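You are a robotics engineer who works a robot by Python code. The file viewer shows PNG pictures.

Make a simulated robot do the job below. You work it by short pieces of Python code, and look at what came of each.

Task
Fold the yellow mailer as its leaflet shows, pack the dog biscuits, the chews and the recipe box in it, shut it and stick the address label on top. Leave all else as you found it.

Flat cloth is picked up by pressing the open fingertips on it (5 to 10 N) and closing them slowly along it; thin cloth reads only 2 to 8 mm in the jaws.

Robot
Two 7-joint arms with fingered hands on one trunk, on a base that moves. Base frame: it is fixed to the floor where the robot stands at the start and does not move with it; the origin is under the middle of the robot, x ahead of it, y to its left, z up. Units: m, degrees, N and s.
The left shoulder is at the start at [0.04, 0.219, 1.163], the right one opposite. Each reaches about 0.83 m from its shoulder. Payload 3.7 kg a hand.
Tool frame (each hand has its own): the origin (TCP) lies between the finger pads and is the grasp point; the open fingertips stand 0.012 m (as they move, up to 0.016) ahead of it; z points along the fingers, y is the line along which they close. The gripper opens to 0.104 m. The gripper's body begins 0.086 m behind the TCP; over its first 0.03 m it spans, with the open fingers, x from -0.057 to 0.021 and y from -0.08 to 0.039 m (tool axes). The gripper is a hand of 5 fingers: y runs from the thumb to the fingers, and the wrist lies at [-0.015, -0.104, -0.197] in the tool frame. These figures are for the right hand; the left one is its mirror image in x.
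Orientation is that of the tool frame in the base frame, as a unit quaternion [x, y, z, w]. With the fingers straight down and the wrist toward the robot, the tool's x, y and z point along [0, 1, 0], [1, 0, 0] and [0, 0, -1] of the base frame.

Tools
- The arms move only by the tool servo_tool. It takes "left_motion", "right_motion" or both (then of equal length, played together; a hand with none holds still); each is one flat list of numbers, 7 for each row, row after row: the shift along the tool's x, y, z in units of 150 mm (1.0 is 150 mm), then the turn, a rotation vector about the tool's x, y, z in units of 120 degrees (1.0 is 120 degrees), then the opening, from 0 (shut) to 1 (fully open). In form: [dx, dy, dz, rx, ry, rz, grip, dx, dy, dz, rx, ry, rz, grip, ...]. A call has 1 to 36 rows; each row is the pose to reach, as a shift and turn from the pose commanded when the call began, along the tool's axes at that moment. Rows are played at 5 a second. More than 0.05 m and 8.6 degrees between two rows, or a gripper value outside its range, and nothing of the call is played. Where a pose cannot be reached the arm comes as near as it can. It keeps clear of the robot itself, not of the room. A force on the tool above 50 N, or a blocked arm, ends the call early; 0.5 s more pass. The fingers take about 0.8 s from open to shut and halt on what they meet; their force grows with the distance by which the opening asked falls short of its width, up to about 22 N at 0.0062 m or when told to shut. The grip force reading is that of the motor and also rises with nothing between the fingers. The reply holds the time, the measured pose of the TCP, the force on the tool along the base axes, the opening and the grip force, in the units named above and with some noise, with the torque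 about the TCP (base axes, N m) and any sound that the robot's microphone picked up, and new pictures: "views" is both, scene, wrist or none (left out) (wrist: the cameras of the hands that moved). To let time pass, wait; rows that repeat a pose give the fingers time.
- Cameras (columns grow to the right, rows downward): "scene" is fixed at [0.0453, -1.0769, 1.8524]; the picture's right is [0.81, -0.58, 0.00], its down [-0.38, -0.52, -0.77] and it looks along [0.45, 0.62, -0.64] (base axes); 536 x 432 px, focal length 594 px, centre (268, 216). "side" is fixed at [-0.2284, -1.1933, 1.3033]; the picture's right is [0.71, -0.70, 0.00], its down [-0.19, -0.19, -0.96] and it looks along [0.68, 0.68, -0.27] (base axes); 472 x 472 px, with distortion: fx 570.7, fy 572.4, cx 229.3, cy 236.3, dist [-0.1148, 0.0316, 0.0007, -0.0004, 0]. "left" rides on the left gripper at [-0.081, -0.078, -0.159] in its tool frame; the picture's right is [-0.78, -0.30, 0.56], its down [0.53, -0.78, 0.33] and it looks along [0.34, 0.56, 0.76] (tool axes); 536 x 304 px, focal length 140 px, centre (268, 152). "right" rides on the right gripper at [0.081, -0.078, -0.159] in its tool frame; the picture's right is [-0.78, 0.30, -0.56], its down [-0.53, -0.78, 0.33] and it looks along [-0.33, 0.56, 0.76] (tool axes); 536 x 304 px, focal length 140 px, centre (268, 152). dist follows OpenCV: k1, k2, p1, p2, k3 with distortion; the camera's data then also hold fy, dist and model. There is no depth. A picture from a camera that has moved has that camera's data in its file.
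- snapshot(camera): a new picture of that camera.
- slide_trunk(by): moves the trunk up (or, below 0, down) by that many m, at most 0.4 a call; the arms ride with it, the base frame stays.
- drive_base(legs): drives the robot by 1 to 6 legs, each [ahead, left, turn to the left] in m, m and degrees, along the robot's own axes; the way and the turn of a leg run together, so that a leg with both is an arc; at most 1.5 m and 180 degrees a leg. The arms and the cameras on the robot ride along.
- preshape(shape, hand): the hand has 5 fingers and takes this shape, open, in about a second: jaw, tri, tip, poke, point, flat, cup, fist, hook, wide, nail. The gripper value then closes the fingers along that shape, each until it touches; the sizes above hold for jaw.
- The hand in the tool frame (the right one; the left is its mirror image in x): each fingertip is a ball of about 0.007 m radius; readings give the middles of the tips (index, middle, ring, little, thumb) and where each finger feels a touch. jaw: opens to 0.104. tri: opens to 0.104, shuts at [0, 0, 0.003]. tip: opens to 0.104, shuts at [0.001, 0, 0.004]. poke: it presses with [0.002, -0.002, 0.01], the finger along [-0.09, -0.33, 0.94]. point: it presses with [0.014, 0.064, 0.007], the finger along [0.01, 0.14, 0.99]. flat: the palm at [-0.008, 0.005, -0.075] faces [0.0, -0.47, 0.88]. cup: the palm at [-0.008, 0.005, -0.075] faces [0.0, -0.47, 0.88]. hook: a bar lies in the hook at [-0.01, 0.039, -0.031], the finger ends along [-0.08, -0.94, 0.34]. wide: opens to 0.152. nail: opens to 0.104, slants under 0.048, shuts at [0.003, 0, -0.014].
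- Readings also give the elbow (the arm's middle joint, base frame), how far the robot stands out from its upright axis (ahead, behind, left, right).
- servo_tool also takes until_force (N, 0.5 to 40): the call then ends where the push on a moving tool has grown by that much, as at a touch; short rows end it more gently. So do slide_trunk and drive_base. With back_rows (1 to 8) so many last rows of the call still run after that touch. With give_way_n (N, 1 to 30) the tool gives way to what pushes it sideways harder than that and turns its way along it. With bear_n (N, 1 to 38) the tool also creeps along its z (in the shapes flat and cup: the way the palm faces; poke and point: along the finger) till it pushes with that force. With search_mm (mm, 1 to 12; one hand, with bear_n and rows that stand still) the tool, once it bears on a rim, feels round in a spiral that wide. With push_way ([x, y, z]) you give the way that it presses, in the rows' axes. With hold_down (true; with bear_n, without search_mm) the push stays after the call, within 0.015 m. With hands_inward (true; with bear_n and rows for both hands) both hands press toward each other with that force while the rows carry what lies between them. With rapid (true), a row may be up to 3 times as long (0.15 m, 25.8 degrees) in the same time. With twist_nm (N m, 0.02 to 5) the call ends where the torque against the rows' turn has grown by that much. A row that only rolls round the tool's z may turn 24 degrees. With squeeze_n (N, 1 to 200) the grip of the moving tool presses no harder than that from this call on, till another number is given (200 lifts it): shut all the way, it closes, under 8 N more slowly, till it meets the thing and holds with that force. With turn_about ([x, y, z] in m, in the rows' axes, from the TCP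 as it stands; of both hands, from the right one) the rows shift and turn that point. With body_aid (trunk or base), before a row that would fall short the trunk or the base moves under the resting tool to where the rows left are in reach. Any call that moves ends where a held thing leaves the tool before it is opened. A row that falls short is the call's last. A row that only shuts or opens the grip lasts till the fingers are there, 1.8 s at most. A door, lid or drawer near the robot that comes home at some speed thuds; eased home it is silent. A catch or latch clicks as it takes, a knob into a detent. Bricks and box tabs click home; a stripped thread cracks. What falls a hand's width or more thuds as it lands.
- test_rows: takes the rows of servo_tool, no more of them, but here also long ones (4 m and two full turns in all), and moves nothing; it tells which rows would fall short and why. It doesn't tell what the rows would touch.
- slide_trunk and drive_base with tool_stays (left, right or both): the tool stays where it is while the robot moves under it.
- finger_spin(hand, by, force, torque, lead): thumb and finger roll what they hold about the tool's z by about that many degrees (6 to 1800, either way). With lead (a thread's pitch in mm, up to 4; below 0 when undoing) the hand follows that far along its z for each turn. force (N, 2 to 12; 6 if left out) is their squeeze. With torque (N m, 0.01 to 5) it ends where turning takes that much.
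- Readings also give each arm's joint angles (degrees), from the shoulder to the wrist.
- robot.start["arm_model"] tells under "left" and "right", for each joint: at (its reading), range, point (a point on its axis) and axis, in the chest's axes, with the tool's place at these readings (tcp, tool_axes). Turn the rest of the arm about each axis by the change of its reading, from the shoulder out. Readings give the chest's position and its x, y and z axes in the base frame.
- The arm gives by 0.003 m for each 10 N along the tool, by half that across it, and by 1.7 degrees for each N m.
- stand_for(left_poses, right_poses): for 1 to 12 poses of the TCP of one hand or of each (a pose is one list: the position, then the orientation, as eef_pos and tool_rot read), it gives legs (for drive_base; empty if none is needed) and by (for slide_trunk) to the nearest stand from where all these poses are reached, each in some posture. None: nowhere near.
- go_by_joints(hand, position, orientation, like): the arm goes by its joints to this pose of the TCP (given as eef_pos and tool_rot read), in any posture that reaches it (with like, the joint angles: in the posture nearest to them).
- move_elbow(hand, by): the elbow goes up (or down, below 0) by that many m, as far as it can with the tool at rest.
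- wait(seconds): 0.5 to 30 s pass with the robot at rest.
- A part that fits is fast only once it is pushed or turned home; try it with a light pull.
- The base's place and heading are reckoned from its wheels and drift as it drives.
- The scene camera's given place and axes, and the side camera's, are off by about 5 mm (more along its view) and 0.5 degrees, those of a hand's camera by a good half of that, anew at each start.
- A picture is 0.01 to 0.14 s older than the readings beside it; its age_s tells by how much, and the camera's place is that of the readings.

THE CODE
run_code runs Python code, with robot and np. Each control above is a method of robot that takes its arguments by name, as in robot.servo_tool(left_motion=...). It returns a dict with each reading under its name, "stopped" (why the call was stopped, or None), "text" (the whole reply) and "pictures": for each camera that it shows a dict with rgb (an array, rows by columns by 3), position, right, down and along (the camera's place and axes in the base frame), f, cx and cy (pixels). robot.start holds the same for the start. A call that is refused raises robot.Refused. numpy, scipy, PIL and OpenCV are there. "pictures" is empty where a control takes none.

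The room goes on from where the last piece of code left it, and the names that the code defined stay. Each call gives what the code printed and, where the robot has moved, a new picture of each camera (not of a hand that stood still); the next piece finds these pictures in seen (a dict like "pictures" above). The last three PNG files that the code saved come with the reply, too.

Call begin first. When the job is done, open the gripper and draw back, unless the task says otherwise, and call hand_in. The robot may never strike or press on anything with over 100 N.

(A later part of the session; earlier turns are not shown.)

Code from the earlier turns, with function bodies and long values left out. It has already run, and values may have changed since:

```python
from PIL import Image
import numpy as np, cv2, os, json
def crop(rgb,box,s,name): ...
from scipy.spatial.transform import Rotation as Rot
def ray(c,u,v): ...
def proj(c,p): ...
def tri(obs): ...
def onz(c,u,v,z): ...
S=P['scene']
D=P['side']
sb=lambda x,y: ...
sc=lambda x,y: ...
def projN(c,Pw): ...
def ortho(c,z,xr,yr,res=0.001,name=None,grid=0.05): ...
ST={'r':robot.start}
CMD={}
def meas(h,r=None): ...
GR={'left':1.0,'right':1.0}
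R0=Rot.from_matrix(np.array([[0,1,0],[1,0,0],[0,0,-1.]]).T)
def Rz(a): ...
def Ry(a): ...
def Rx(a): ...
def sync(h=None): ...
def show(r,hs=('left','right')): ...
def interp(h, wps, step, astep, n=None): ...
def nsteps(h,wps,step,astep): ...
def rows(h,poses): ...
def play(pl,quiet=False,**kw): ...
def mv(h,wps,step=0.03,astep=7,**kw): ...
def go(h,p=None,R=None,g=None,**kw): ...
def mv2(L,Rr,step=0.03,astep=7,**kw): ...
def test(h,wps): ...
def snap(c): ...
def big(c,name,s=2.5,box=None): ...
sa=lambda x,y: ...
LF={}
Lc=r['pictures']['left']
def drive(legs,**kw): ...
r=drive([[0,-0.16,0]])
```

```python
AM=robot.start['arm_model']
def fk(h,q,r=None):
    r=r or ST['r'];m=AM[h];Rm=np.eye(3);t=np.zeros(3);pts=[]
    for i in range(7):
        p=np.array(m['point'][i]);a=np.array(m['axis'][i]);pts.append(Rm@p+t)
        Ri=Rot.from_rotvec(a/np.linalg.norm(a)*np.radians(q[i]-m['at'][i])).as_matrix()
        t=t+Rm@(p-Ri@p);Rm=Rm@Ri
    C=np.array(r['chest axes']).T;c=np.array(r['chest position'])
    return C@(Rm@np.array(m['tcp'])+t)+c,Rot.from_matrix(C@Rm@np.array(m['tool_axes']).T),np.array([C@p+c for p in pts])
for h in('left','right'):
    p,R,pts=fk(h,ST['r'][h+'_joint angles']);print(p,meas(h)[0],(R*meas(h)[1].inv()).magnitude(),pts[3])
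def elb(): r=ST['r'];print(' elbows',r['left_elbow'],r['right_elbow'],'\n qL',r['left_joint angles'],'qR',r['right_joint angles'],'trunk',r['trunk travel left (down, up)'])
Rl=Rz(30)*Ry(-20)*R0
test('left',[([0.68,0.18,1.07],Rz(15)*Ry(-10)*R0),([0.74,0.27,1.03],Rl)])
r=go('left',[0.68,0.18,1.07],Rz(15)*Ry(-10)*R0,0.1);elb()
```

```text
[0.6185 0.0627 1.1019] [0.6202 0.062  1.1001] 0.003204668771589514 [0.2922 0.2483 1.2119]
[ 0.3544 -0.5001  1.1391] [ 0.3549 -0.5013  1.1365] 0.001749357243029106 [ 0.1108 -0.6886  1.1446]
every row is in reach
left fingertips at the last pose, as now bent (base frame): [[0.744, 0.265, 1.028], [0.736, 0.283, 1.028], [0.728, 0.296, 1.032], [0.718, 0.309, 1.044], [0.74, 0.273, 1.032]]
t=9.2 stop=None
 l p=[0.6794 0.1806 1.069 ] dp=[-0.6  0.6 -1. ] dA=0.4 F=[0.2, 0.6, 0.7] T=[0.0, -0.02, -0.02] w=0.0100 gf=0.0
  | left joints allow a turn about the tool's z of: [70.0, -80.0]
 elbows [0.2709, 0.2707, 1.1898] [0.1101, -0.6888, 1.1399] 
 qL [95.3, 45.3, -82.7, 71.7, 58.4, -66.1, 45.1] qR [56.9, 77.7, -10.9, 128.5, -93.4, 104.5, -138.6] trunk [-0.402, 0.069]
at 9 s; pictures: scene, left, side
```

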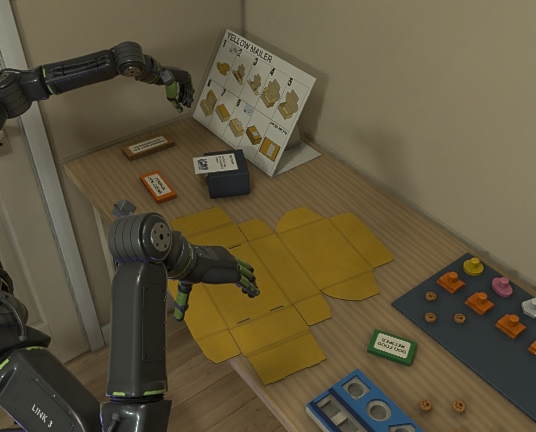

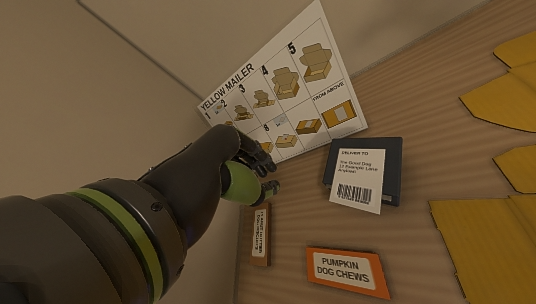

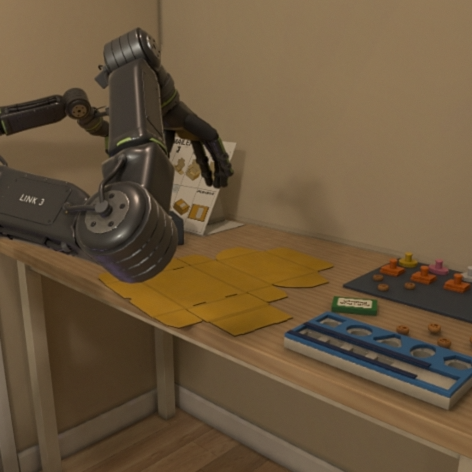

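```python
pics=[r['pictures']['left']] if r['pictures'].get('left') is not None else [seen['left']]
r=go('left',[0.75,0.27,1.02],Rl,0.1,views='wrist');elb()
def rect(c,o,ex,ey,w,h,res,name):
    U,V=np.meshgrid(np.arange(0,w,res),np.arange(0,h,res))
    u,v=projN(c,o+U[...,None]*ex+V[...,None]*ey)
    im=cv2.remap(np.ascontiguousarray(c['rgb']).astype(np.uint8),u.astype(np.float32),v.astype(np.float32),cv2.INTER_CUBIC)
    Image.fromarray(im).save(name);return im
ex=LF['BR']-LF['BL'];ex/=np.linalg.norm(ex);ey=LF['BR']-LF['TR'];ey-=ex*(ey@ex);ey/=np.linalg.norm(ey)
o=LF['TR']-ex*0.44-ey*0.015
rect(r['pictures']['left'],o,ex,ey,0.46,0.33,0.00033,'a.png');big(r['pictures']['left'],'b.png')
```

```text
t=10.7 stop=None
 l p=[0.7506 0.2703 1.0185] dp=[ 0.6  0.3 -1.5] dA=0.3 F=[0.3, 0.9, 0.8] T=[0.02, -0.03, -0.02] w=0.0100 gf=0.1
  | left joints allow a turn about the tool's z of: [40.0, -40.0]
 elbows [0.3053, 0.2333, 1.1575] [0.1101, -0.6888, 1.1399] 
 qL [88.4, 36.9, -84.0, 47.5, 42.5, -52.2, 54.9] qR [56.8, 77.8, -10.8, 128.5, -93.3, 104.4, -138.6] trunk [-0.402, 0.069]
at 11 s; pictures: scene, left, side, a.png, b.png
```

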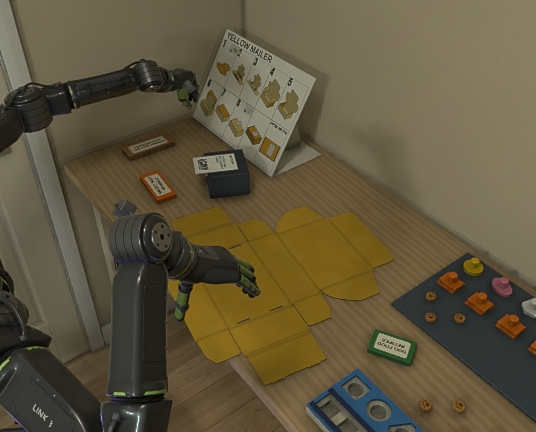

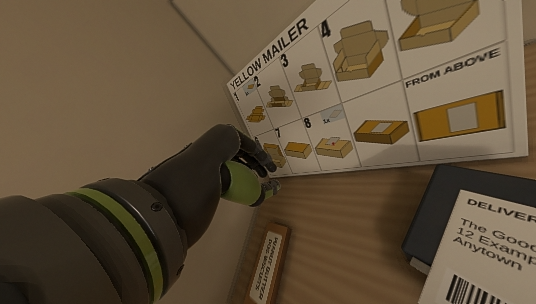

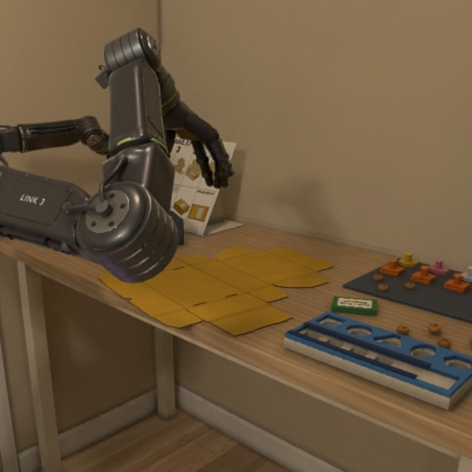

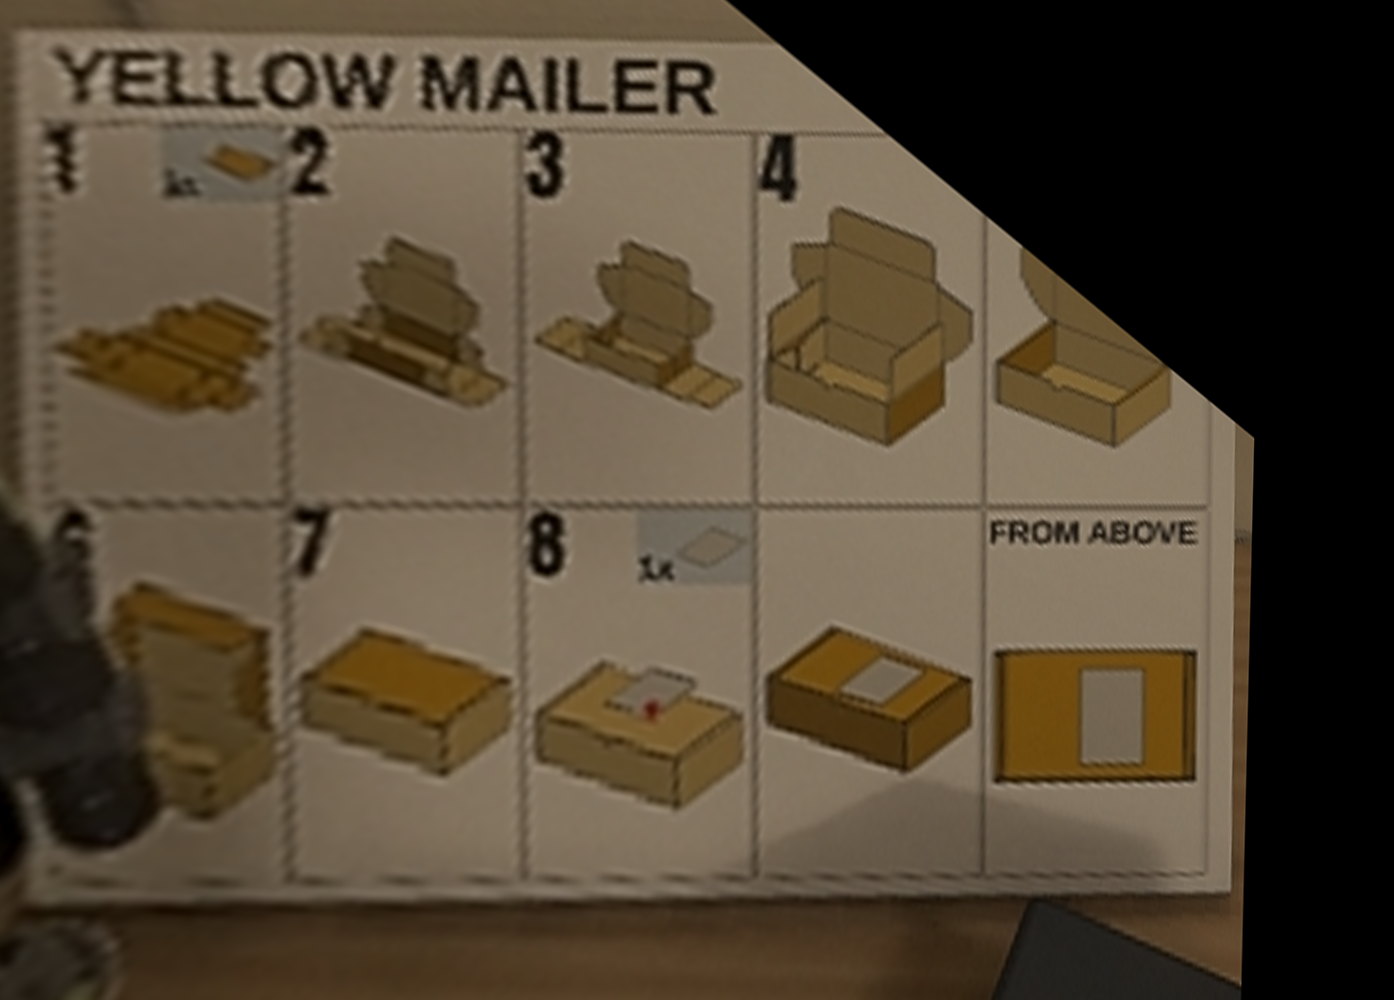

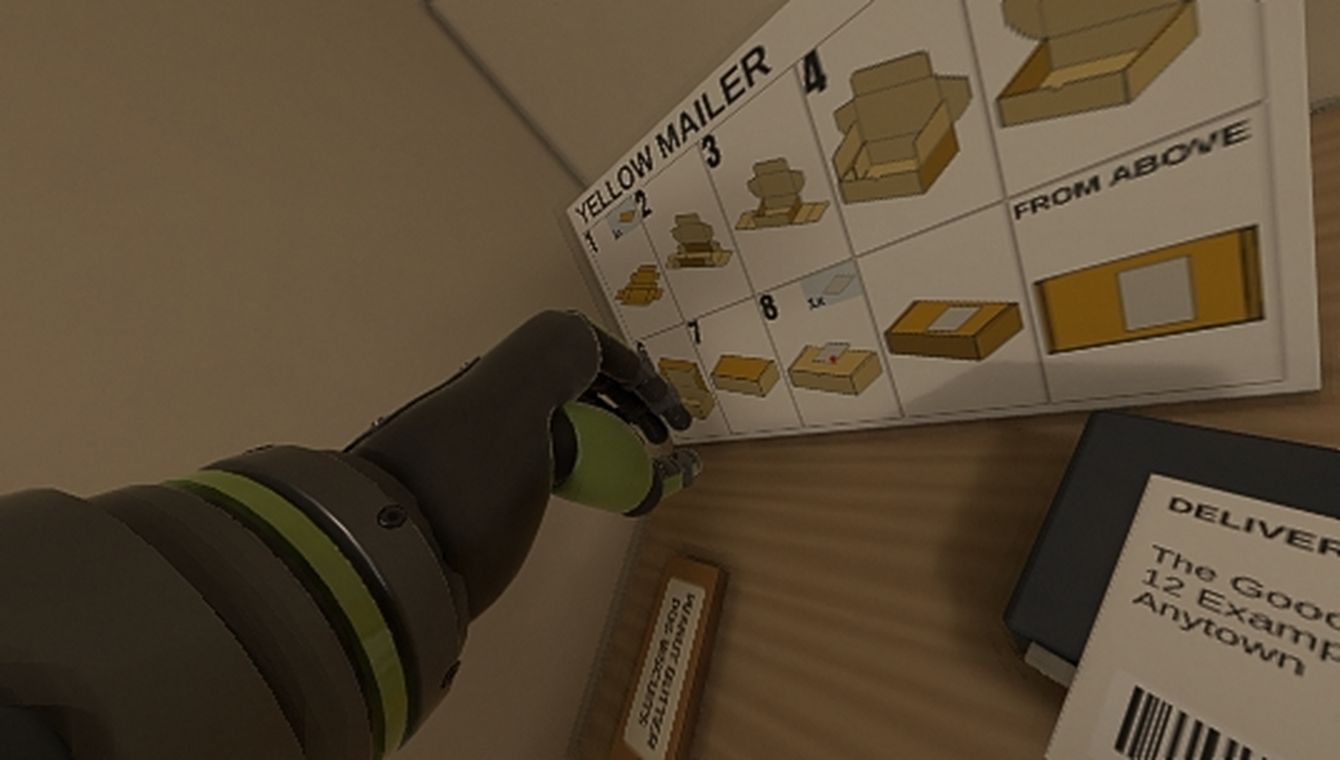

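```python
LEAF=r['pictures']['left']
r=mv('left',[([0.66,0.17,1.08],Rz(10)*Ry(-10)*R0),([0.50,0.02,1.08],R0,0.1)],views='none');elb()
r=drive([[0.0,-0.10,0]]);elb()
big(snap('left'),'a.png')
```

```text
t=14.5 stop=None
 l p=[0.4992 0.0213 1.0806] dp=[-0.8  1.3  0.6] dA=0.2 F=[0.5, 0.1, 0.4] T=[0.02, 0.0, -0.02] w=0.0101 gf=0.1
  | left joints allow a turn about the tool's z of: [180.0, -140.0]
 elbows [0.26, 0.2877, 1.2069] [0.1113, -0.6876, 1.1431] 
 qL [100.0, 49.3, -80.4, 113.0, 69.5, -86.5, 62.7] qR [55.2, 77.8, -9.8, 128.7, -93.7, 104.0, -138.7] trunk [-0.402, 0.069]
t=16.2 stop=None
 l p=[ 0.4994 -0.0798  1.0806] dp=[0. 0. 0.] dA=0.0 F=[-1.0, -0.1, 0.2] T=[-0.02, -0.05, -0.03] w=0.0101 gf=0.1
 r p=[ 0.3549 -0.602   1.1355] dp=[0. 0. 0.] dA=0.0 F=[-1.0, 0.3, -0.4] T=[0.0, 0.03, -0.02] w=0.1038 gf=0.0
[0.0035, -0.2578, 0.1] [0.552, 0.342, 0.511, 0.605] elbows [0.2563, 0.1854, 1.2078] [0.1103, -0.7874, 1.1412]
 elbows [0.2563, 0.1854, 1.2078] [0.1103, -0.7874, 1.1412] 
 qL [100.0, 49.2, -80.4, 113.0, 69.5, -86.5, 62.7] qR [55.2, 77.9, -9.8, 128.7, -93.7, 103.9, -138.7] trunk [-0.403, 0.068]
at 16 s; pictures: scene, right, left, side, a.png
```

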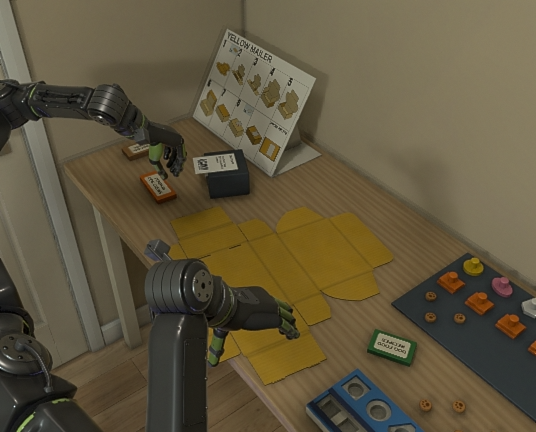

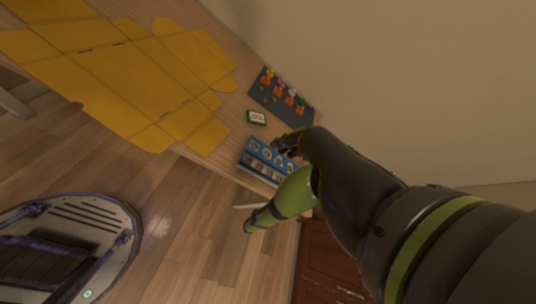

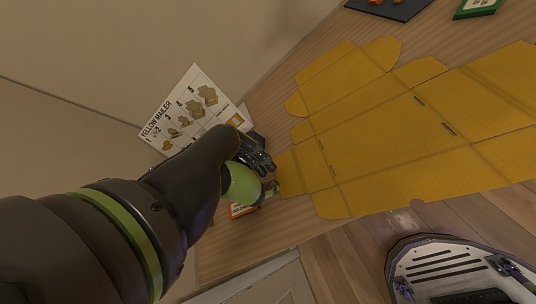

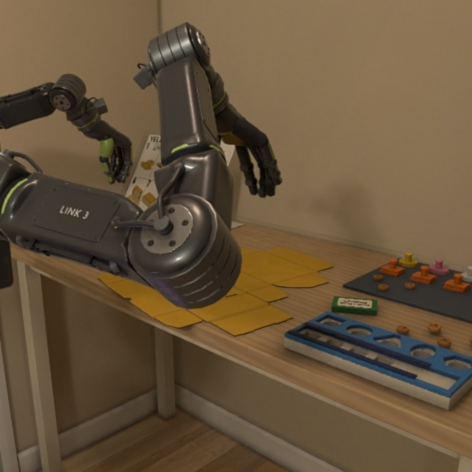

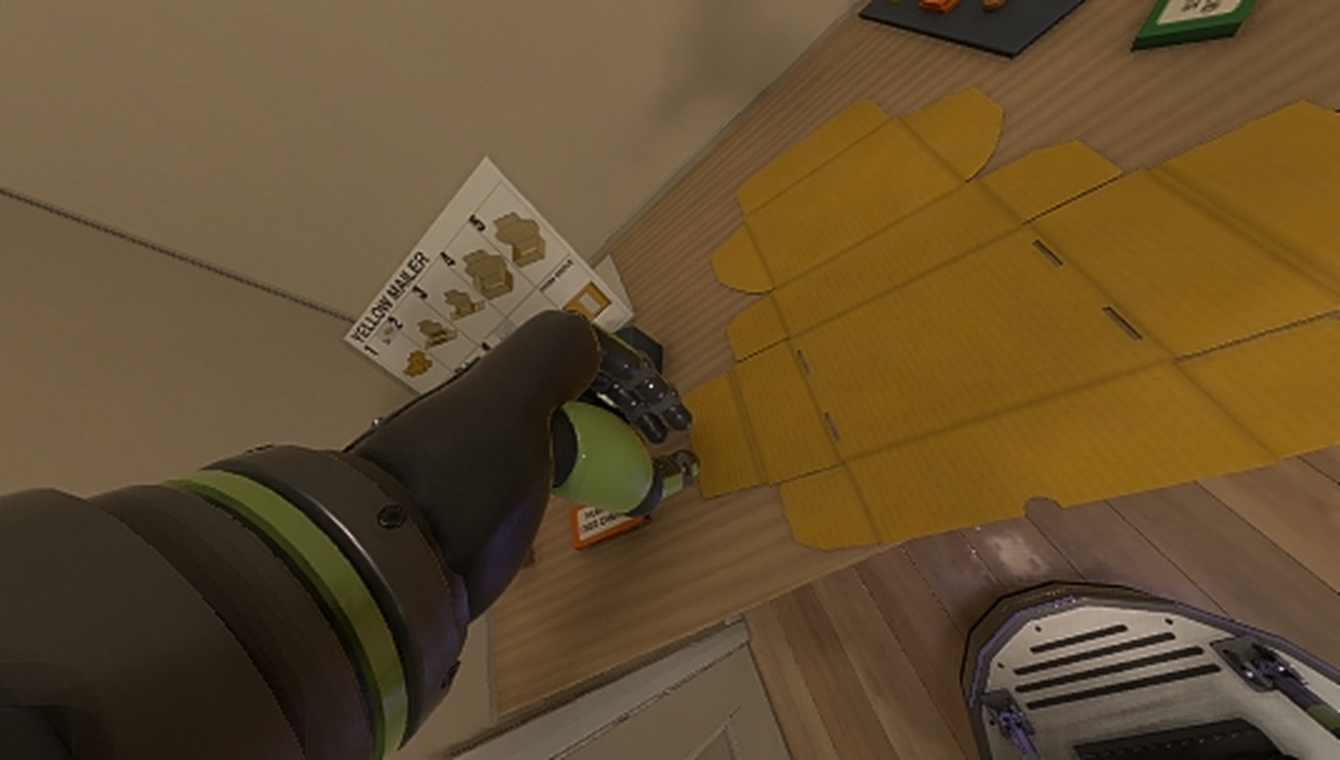

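```python
LP=[snap('left')]
for p in([0.58,-0.20,1.02],[0.70,-0.15,1.02],[0.55,-0.08,0.98]):
    r=go('left',p,R0,views='wrist',quiet=True);LP.append(r['pictures']['left'])
ortho(LP[1],0.863,(0.33,0.98),(-0.62,0.06),0.0006,'b.png');
def shape(h,s):
    r=robot.preshape(shape=s,hand=h);ST['r']=r;GR[h]=1.0;print(s,r[h+'_gripper_width'],r[h+'_fingertips']);return r
ims=[]
for s in['nail','poke','point','flat','hook','tip']:
    shape('right',s);c=snap('side');u=proj(c,meas('right')[0]).astype(int)
    a=c['rgb'][u[1]-100:u[1]+30,u[0]-80:u[0]+50];c=snap('scene');u=proj(c,meas('right')[0]).astype(int)
    b=c['rgb'][u[1]-80:u[1]+50,u[0]-55:u[0]+75]
    ims.append(np.vstack([a,b]))
crop(np.hstack(ims),(0,0,780,260),2,'a.png')
```

```text
nail 0.0978 [[-0.0001, 0.0582, 0.002], [-0.0093, -0.0032, -0.0417], [-0.025, -0.0071, -0.0526], [-0.0365, -0.0094, -0.0575], [-0.0003, -0.059, 0.0018]]
poke 0.0 [[0.0016, 0.0064, 0.0047], [-0.0093, -0.0032, -0.0417], [-0.0255, -0.0074, -0.0513], [-0.0394, -0.0078, -0.0558], [0.0096, 0.0007, -0.0385]]
point 0.0 [[0.0141, 0.0682, -0.002], [-0.0102, -0.0078, -0.0547], [-0.0247, -0.011, -0.0575], [-0.0364, -0.0098, -0.0614], [0.0183, 0.0319, -0.0263]]
flat 0.096 [[0.0109, 0.0944, -0.0228], [-0.0108, 0.1, -0.0134], [-0.0312, 0.0891, -0.0152], [-0.0531, 0.0649, -0.0255], [0.041, 0.057, -0.0471]]
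hook 0.0401 [[0.0083, 0.0356, -0.0139], [-0.0098, 0.0385, -0.0108], [-0.0284, 0.0332, -0.0142], [-0.0468, 0.0249, -0.0286], [0.0486, 0.0494, -0.0431]]
tip 0.0974 [[0.0009, 0.0563, 0.0035], [-0.0091, -0.0016, -0.0415], [-0.0251, -0.0068, -0.0507], [-0.0371, -0.0074, -0.057], [0.0071, -0.0553, 0.0023]]
at 28 s; pictures: scene, right, left, side, b.png, a.png
```

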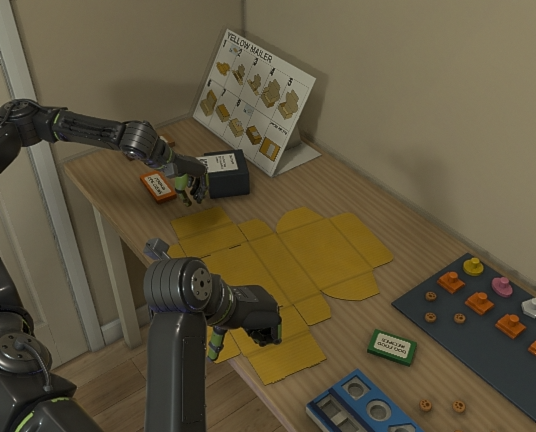

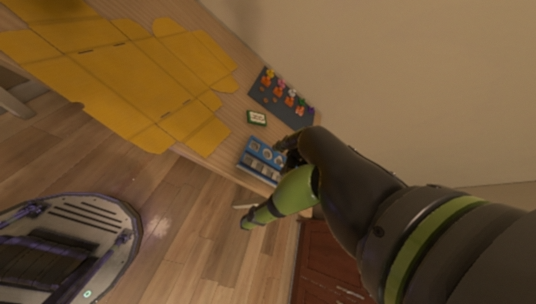

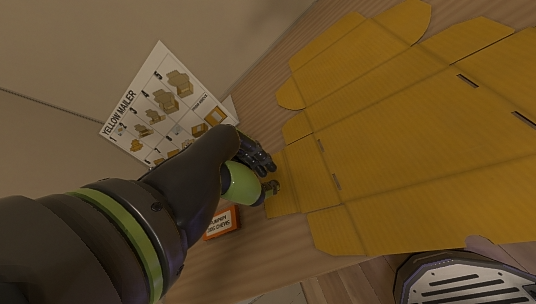

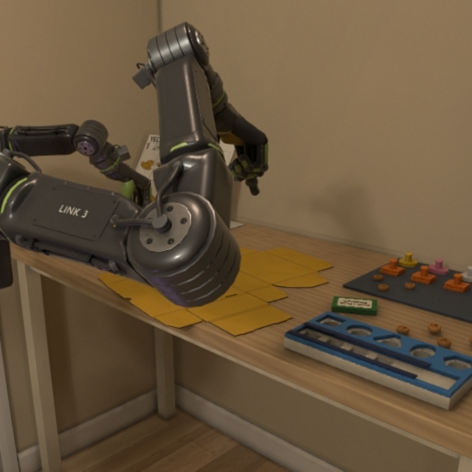

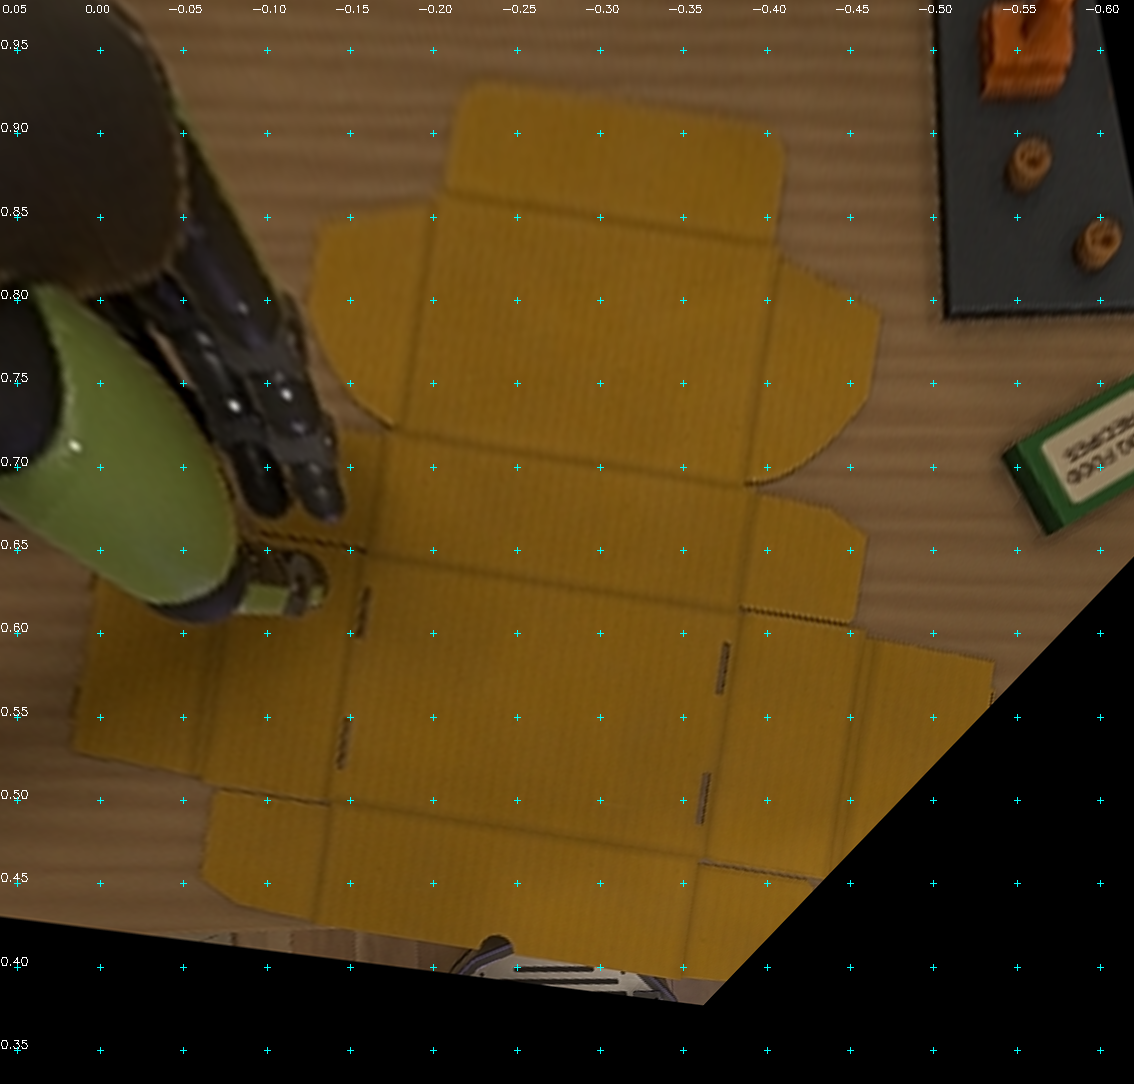

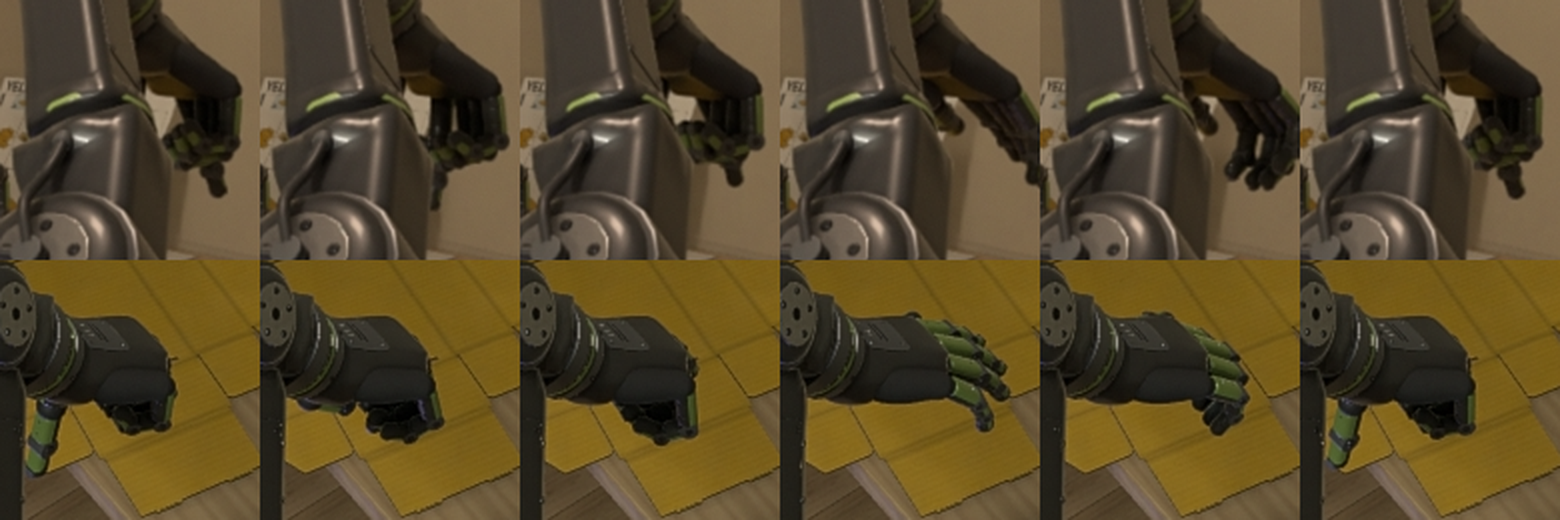

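```python
shape('left','poke')
def tips(h,r=None):
    r=r or ST['r'];p,R=meas(h,r);return p+R.apply(np.array(r[h+'_fingertips']))
def touch(h,d,f=2.0,step=0.002,**kw):
    return go(h,CMD[h][0]+np.array(d),step=step,until_force=f,**kw)
for xy in([0.47,-0.015],[0.57,-0.04],[0.56,-0.25]):
    go('left',[*xy,0.92],R0,quiet=True,views='none');go('left',[*xy,0.888],R0,quiet=True,views='none')
    r=touch('left',[0,0,-0.025],2.0,step=0.001,views='wrist');LP.append(r['pictures']['left'])
    r=robot.wait(seconds=0.6);ST['r']=r;print(tips('left')[0],r['left_contact_force'])
    go('left',[*xy,0.92],R0,quiet=True,views='none')
big(LP[-3],'a.png');big(LP[-1],'b.png')
```

```text
poke 0.0001 [[-0.0017, 0.0049, 0.0052], [0.009, -0.0027, -0.042], [0.0245, -0.0075, -0.0505], [0.0387, -0.0091, -0.0551], [-0.0108, 0.0009, -0.0365]]
t=37.3 stop=None
 l p=[ 0.4703 -0.014   0.8627] dp=[ 0.3  1.  -0.3] dA=0.1 F=[-0.1, -0.7, 0.8] T=[0.0, -0.05, 0.02] w=0.0001 gf=0.1
  | left joints allow a turn about the tool's z of: [210.0, -120.0]
[ 0.4716 -0.0165  0.86  ] [0.7, -0.5, 0.1]
t=46.2 stop=None
 l p=[ 0.5705 -0.0405  0.8639] dp=[ 0.5 -0.5  0.9] dA=0.2 F=[0.9, 0.0, 1.6] T=[-0.02, -0.06, -0.04] w=0.0001 gf=0.0
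  | left_touch: [[-0.0047, 0.0035, 0.0113], -, -, -, -]
  | left joints allow a turn about the tool's z of: [120.0, -140.0]
[ 0.571  -0.0419  0.8616] [0.8, 0.3, 1.9]
t=55.9 stop=None
 l p=[ 0.5598 -0.2508  0.8633] dp=[-0.2 -0.8  0.3] dA=0.2 F=[0.0, -0.5, 0.7] T=[-0.01, 0.03, -0.01] w=0.0001 gf=0.1
  | left_touch: [[-0.0056, 0.004, 0.0115], -, -, -, -]
  | left joints allow a turn about the tool's z of: [120.0, -90.0]
[ 0.5602 -0.2521  0.861 ] [0.3, -0.6, 0.8]
at 57 s; pictures: scene, left, side, a.png, b.png
```

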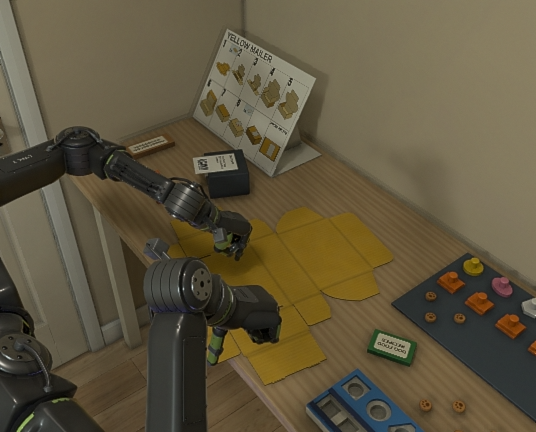

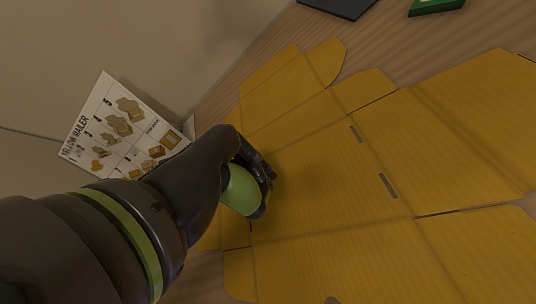

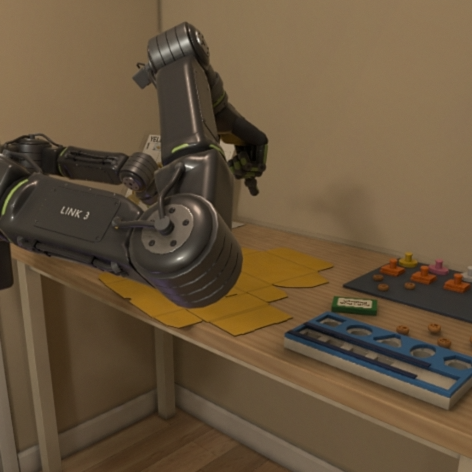

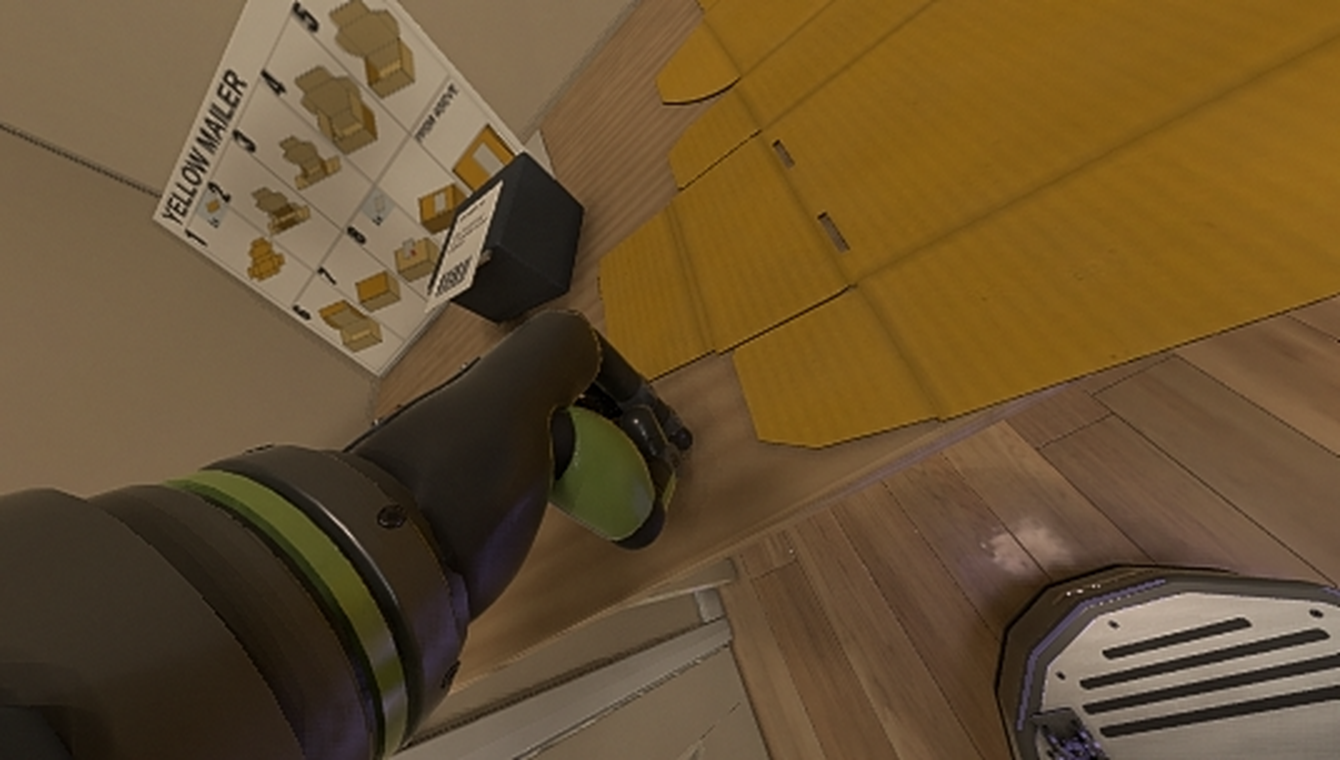

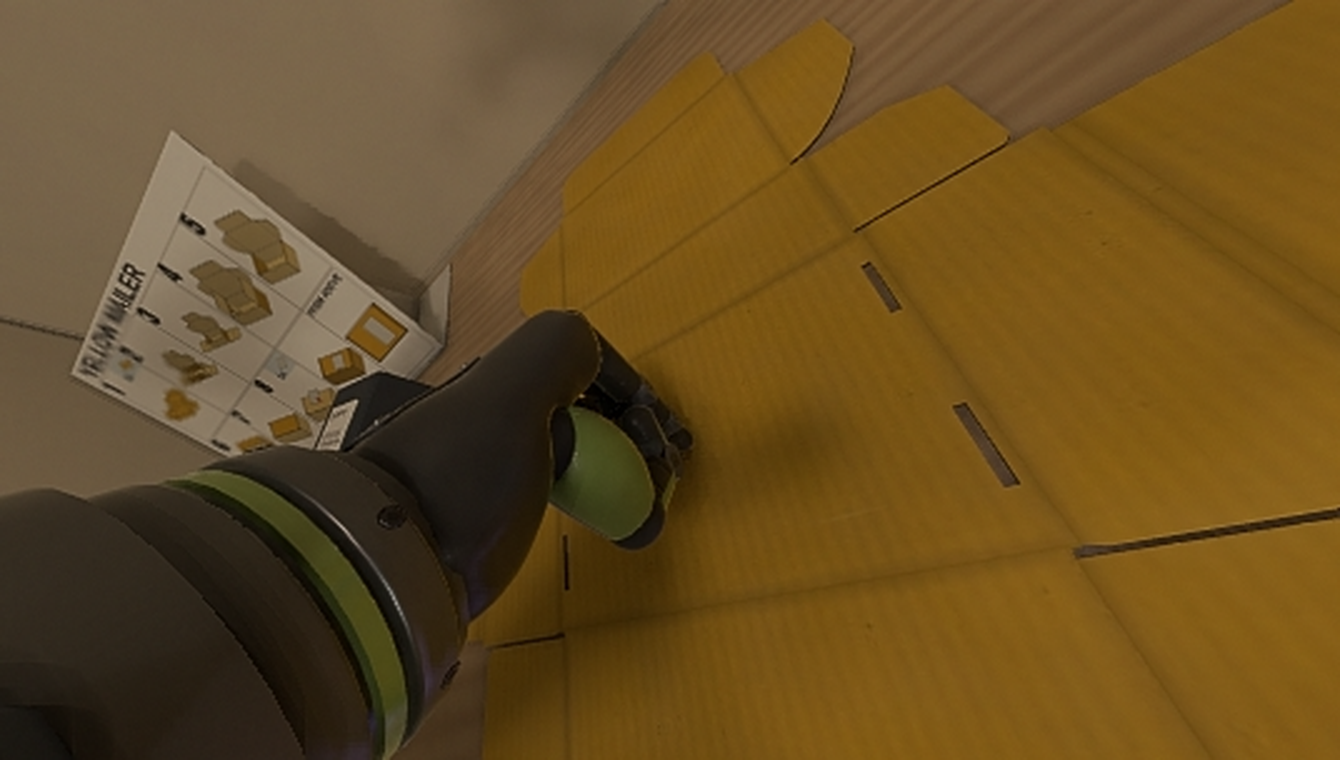

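```python
for p,R in[([0.60,-0.16,0.99],Rz(-30)*R0),([0.66,-0.12,1.0],Rz(-55)*R0),([0.60,-0.10,1.0],Rz(20)*Ry(-15)*R0),([0.50,0.02,1.05],Rz(-20)*R0)]:
    r=go('left',p,R,views='wrist',quiet=True);LP.append(r['pictures']['left'])
elb()
RP=[snap('right')]
for p,R in[([0.52,-0.45,1.02],R0),([0.62,-0.40,0.98],Rz(30)*R0),([0.68,-0.42,1.0],Rz(55)*R0),([0.60,-0.45,0.99],Rz(-15)*Ry(-15)*R0),([0.56,-0.34,0.93],R0),([0.45,-0.55,1.08],R0)]:
    r=go('right',p,R,views='wrist',quiet=True);RP.append(r['pictures']['right'])
elb()
ZB=0.852
XR=(0.33,0.98);YR=(-0.62,0.08)
ims=[ortho(c,ZB,XR,YR,0.002,grid=0) for c in LP+RP+[S,D]]
while len(ims)%5: ims.append(ims[0]*0)
Image.fromarray(np.vstack([np.hstack(ims[i:i+5]) for i in range(0,len(ims),5)])).save('a.png')
```

```text
elbows [0.1803, 0.2449, 1.1792] [0.1096, -0.7872, 1.1401] 
 qL [89.7, 67.4, -75.9, 108.5, 80.9, -68.4, 22.4] qR [48.7, 76.9, -4.4, 129.8, -95.2, 104.0, -138.9] trunk [-0.413, 0.059]
OFF TARGET right [-51.3  17.9 -13.4] 21.465803543885883
 elbows [0.1805, 0.2472, 1.1815] [0.1534, -0.7758, 1.1838] 
 qL [91.0, 67.7, -77.4, 108.7, 81.2, -68.0, 22.6] qR [92.5, 72.3, -71.8, 122.5, -106.7, 82.7, -130.1] trunk [-0.413, 0.059]
at 78 s; pictures: scene, right, left, side, a.png
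```

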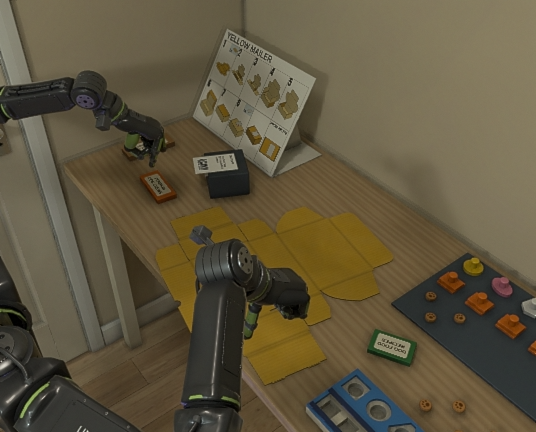

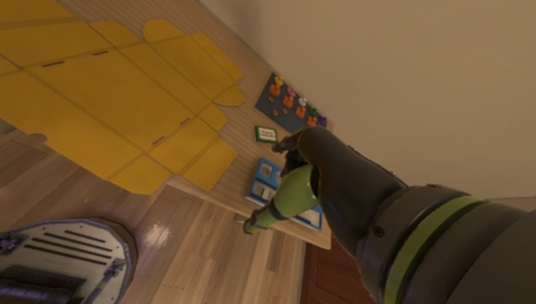

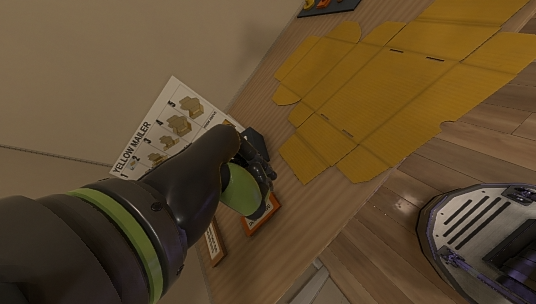

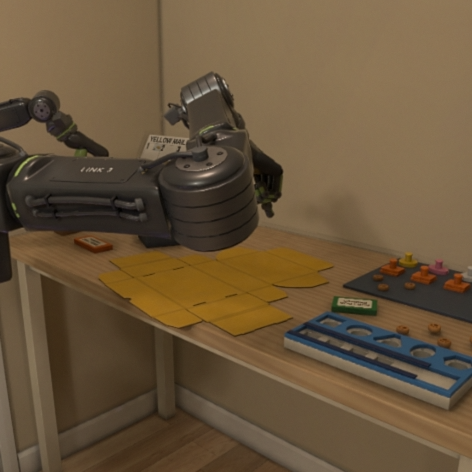

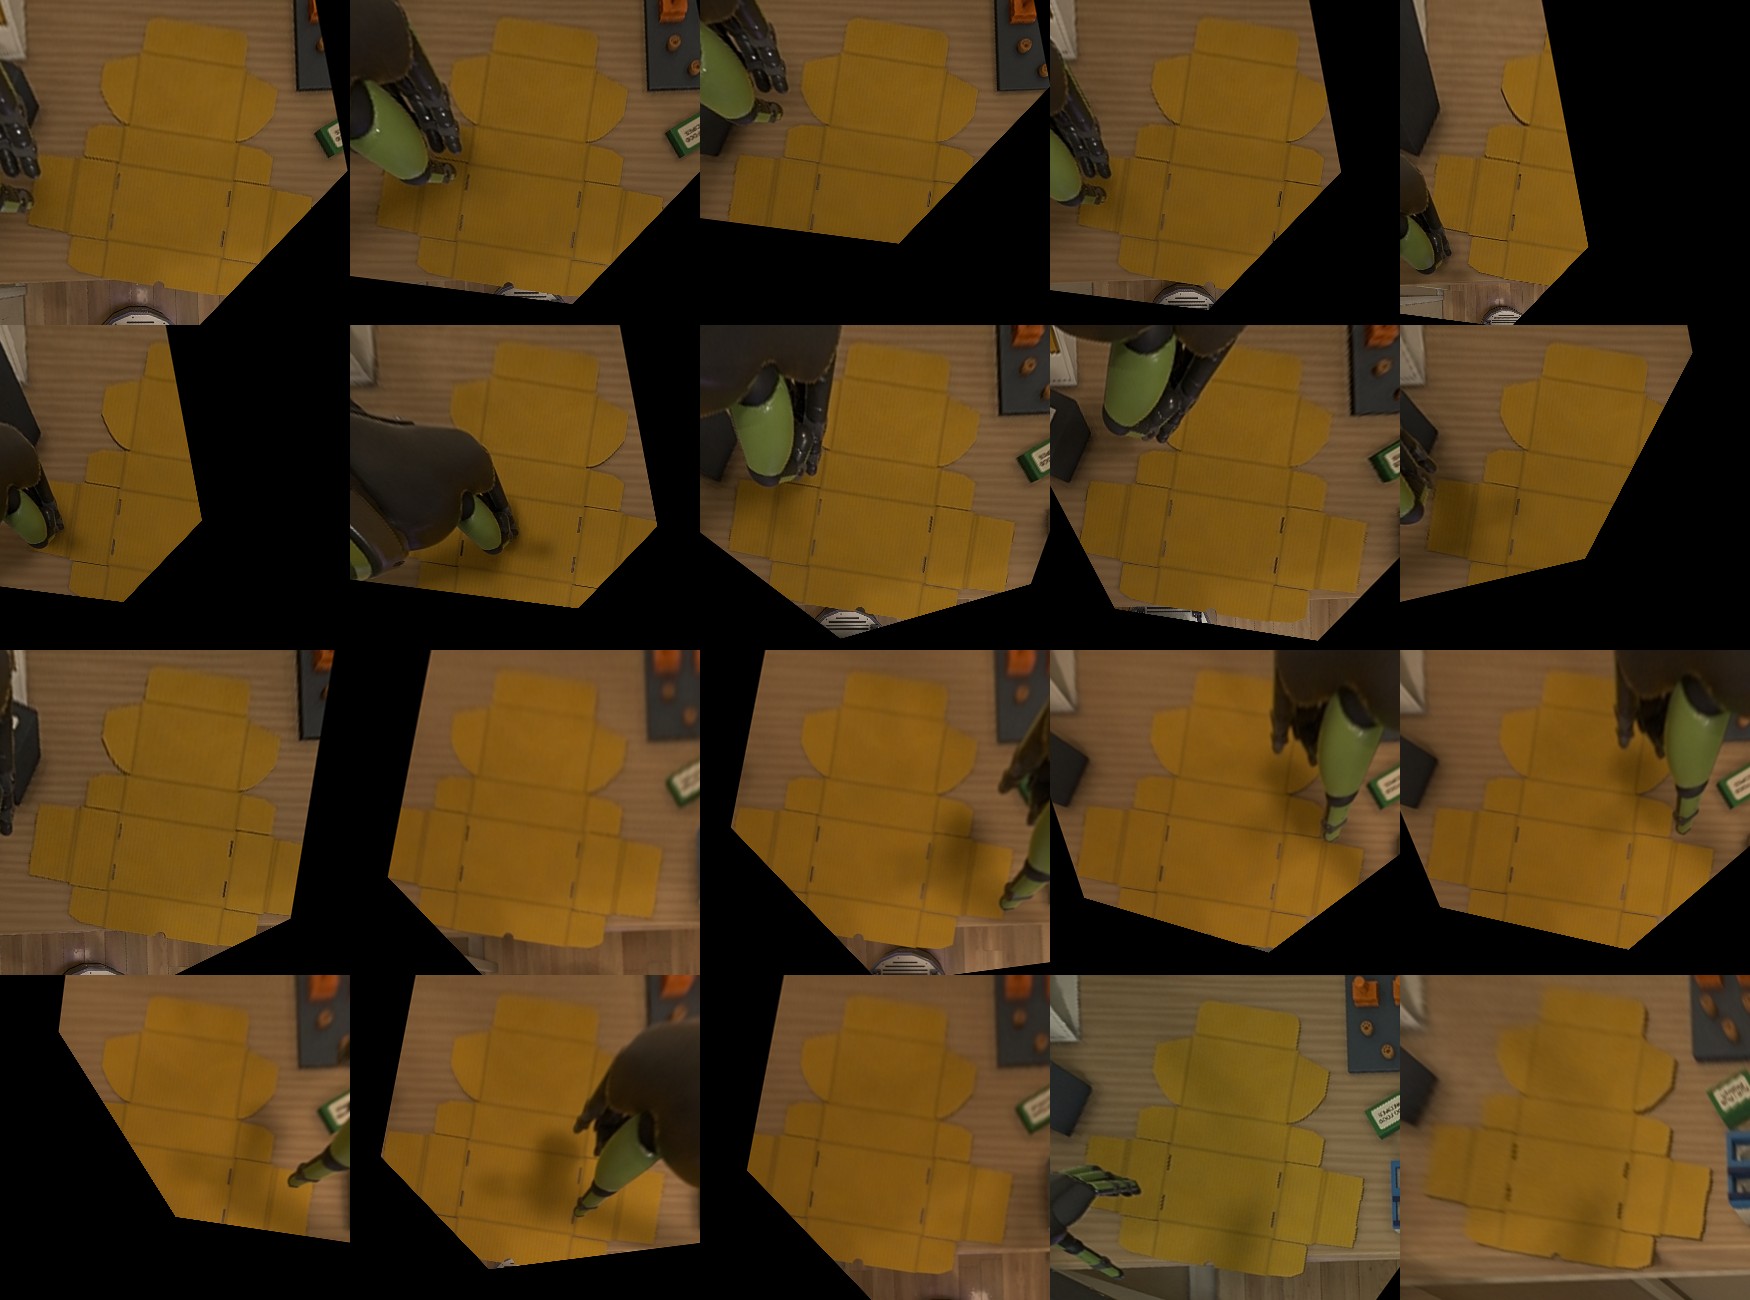

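```python
from scipy.optimize import least_squares
RES=0.0005
def feat(im):
    f=im.astype(np.float32);y=(f[...,0]+f[...,1]-2*f[...,2])/(f.sum(-1)+30)
    return y
def o2w(r_,c_): return np.array([XR[1]-r_*RES,YR[1]-c_*RES,ZB])
ref=ortho(LP[8],ZB,XR,YR,RES,'a.png')
allc=[('left',c) for c in LP]+[('right',c) for c in RP]+[('scene',S),('side',D)]
O=[ortho(c,ZB,XR,YR,RES,grid=0) for _,c in allc]
Image.fromarray(O[10]).save('b.png')
```

```text
at 78 s; pictures: a.png, b.png
```

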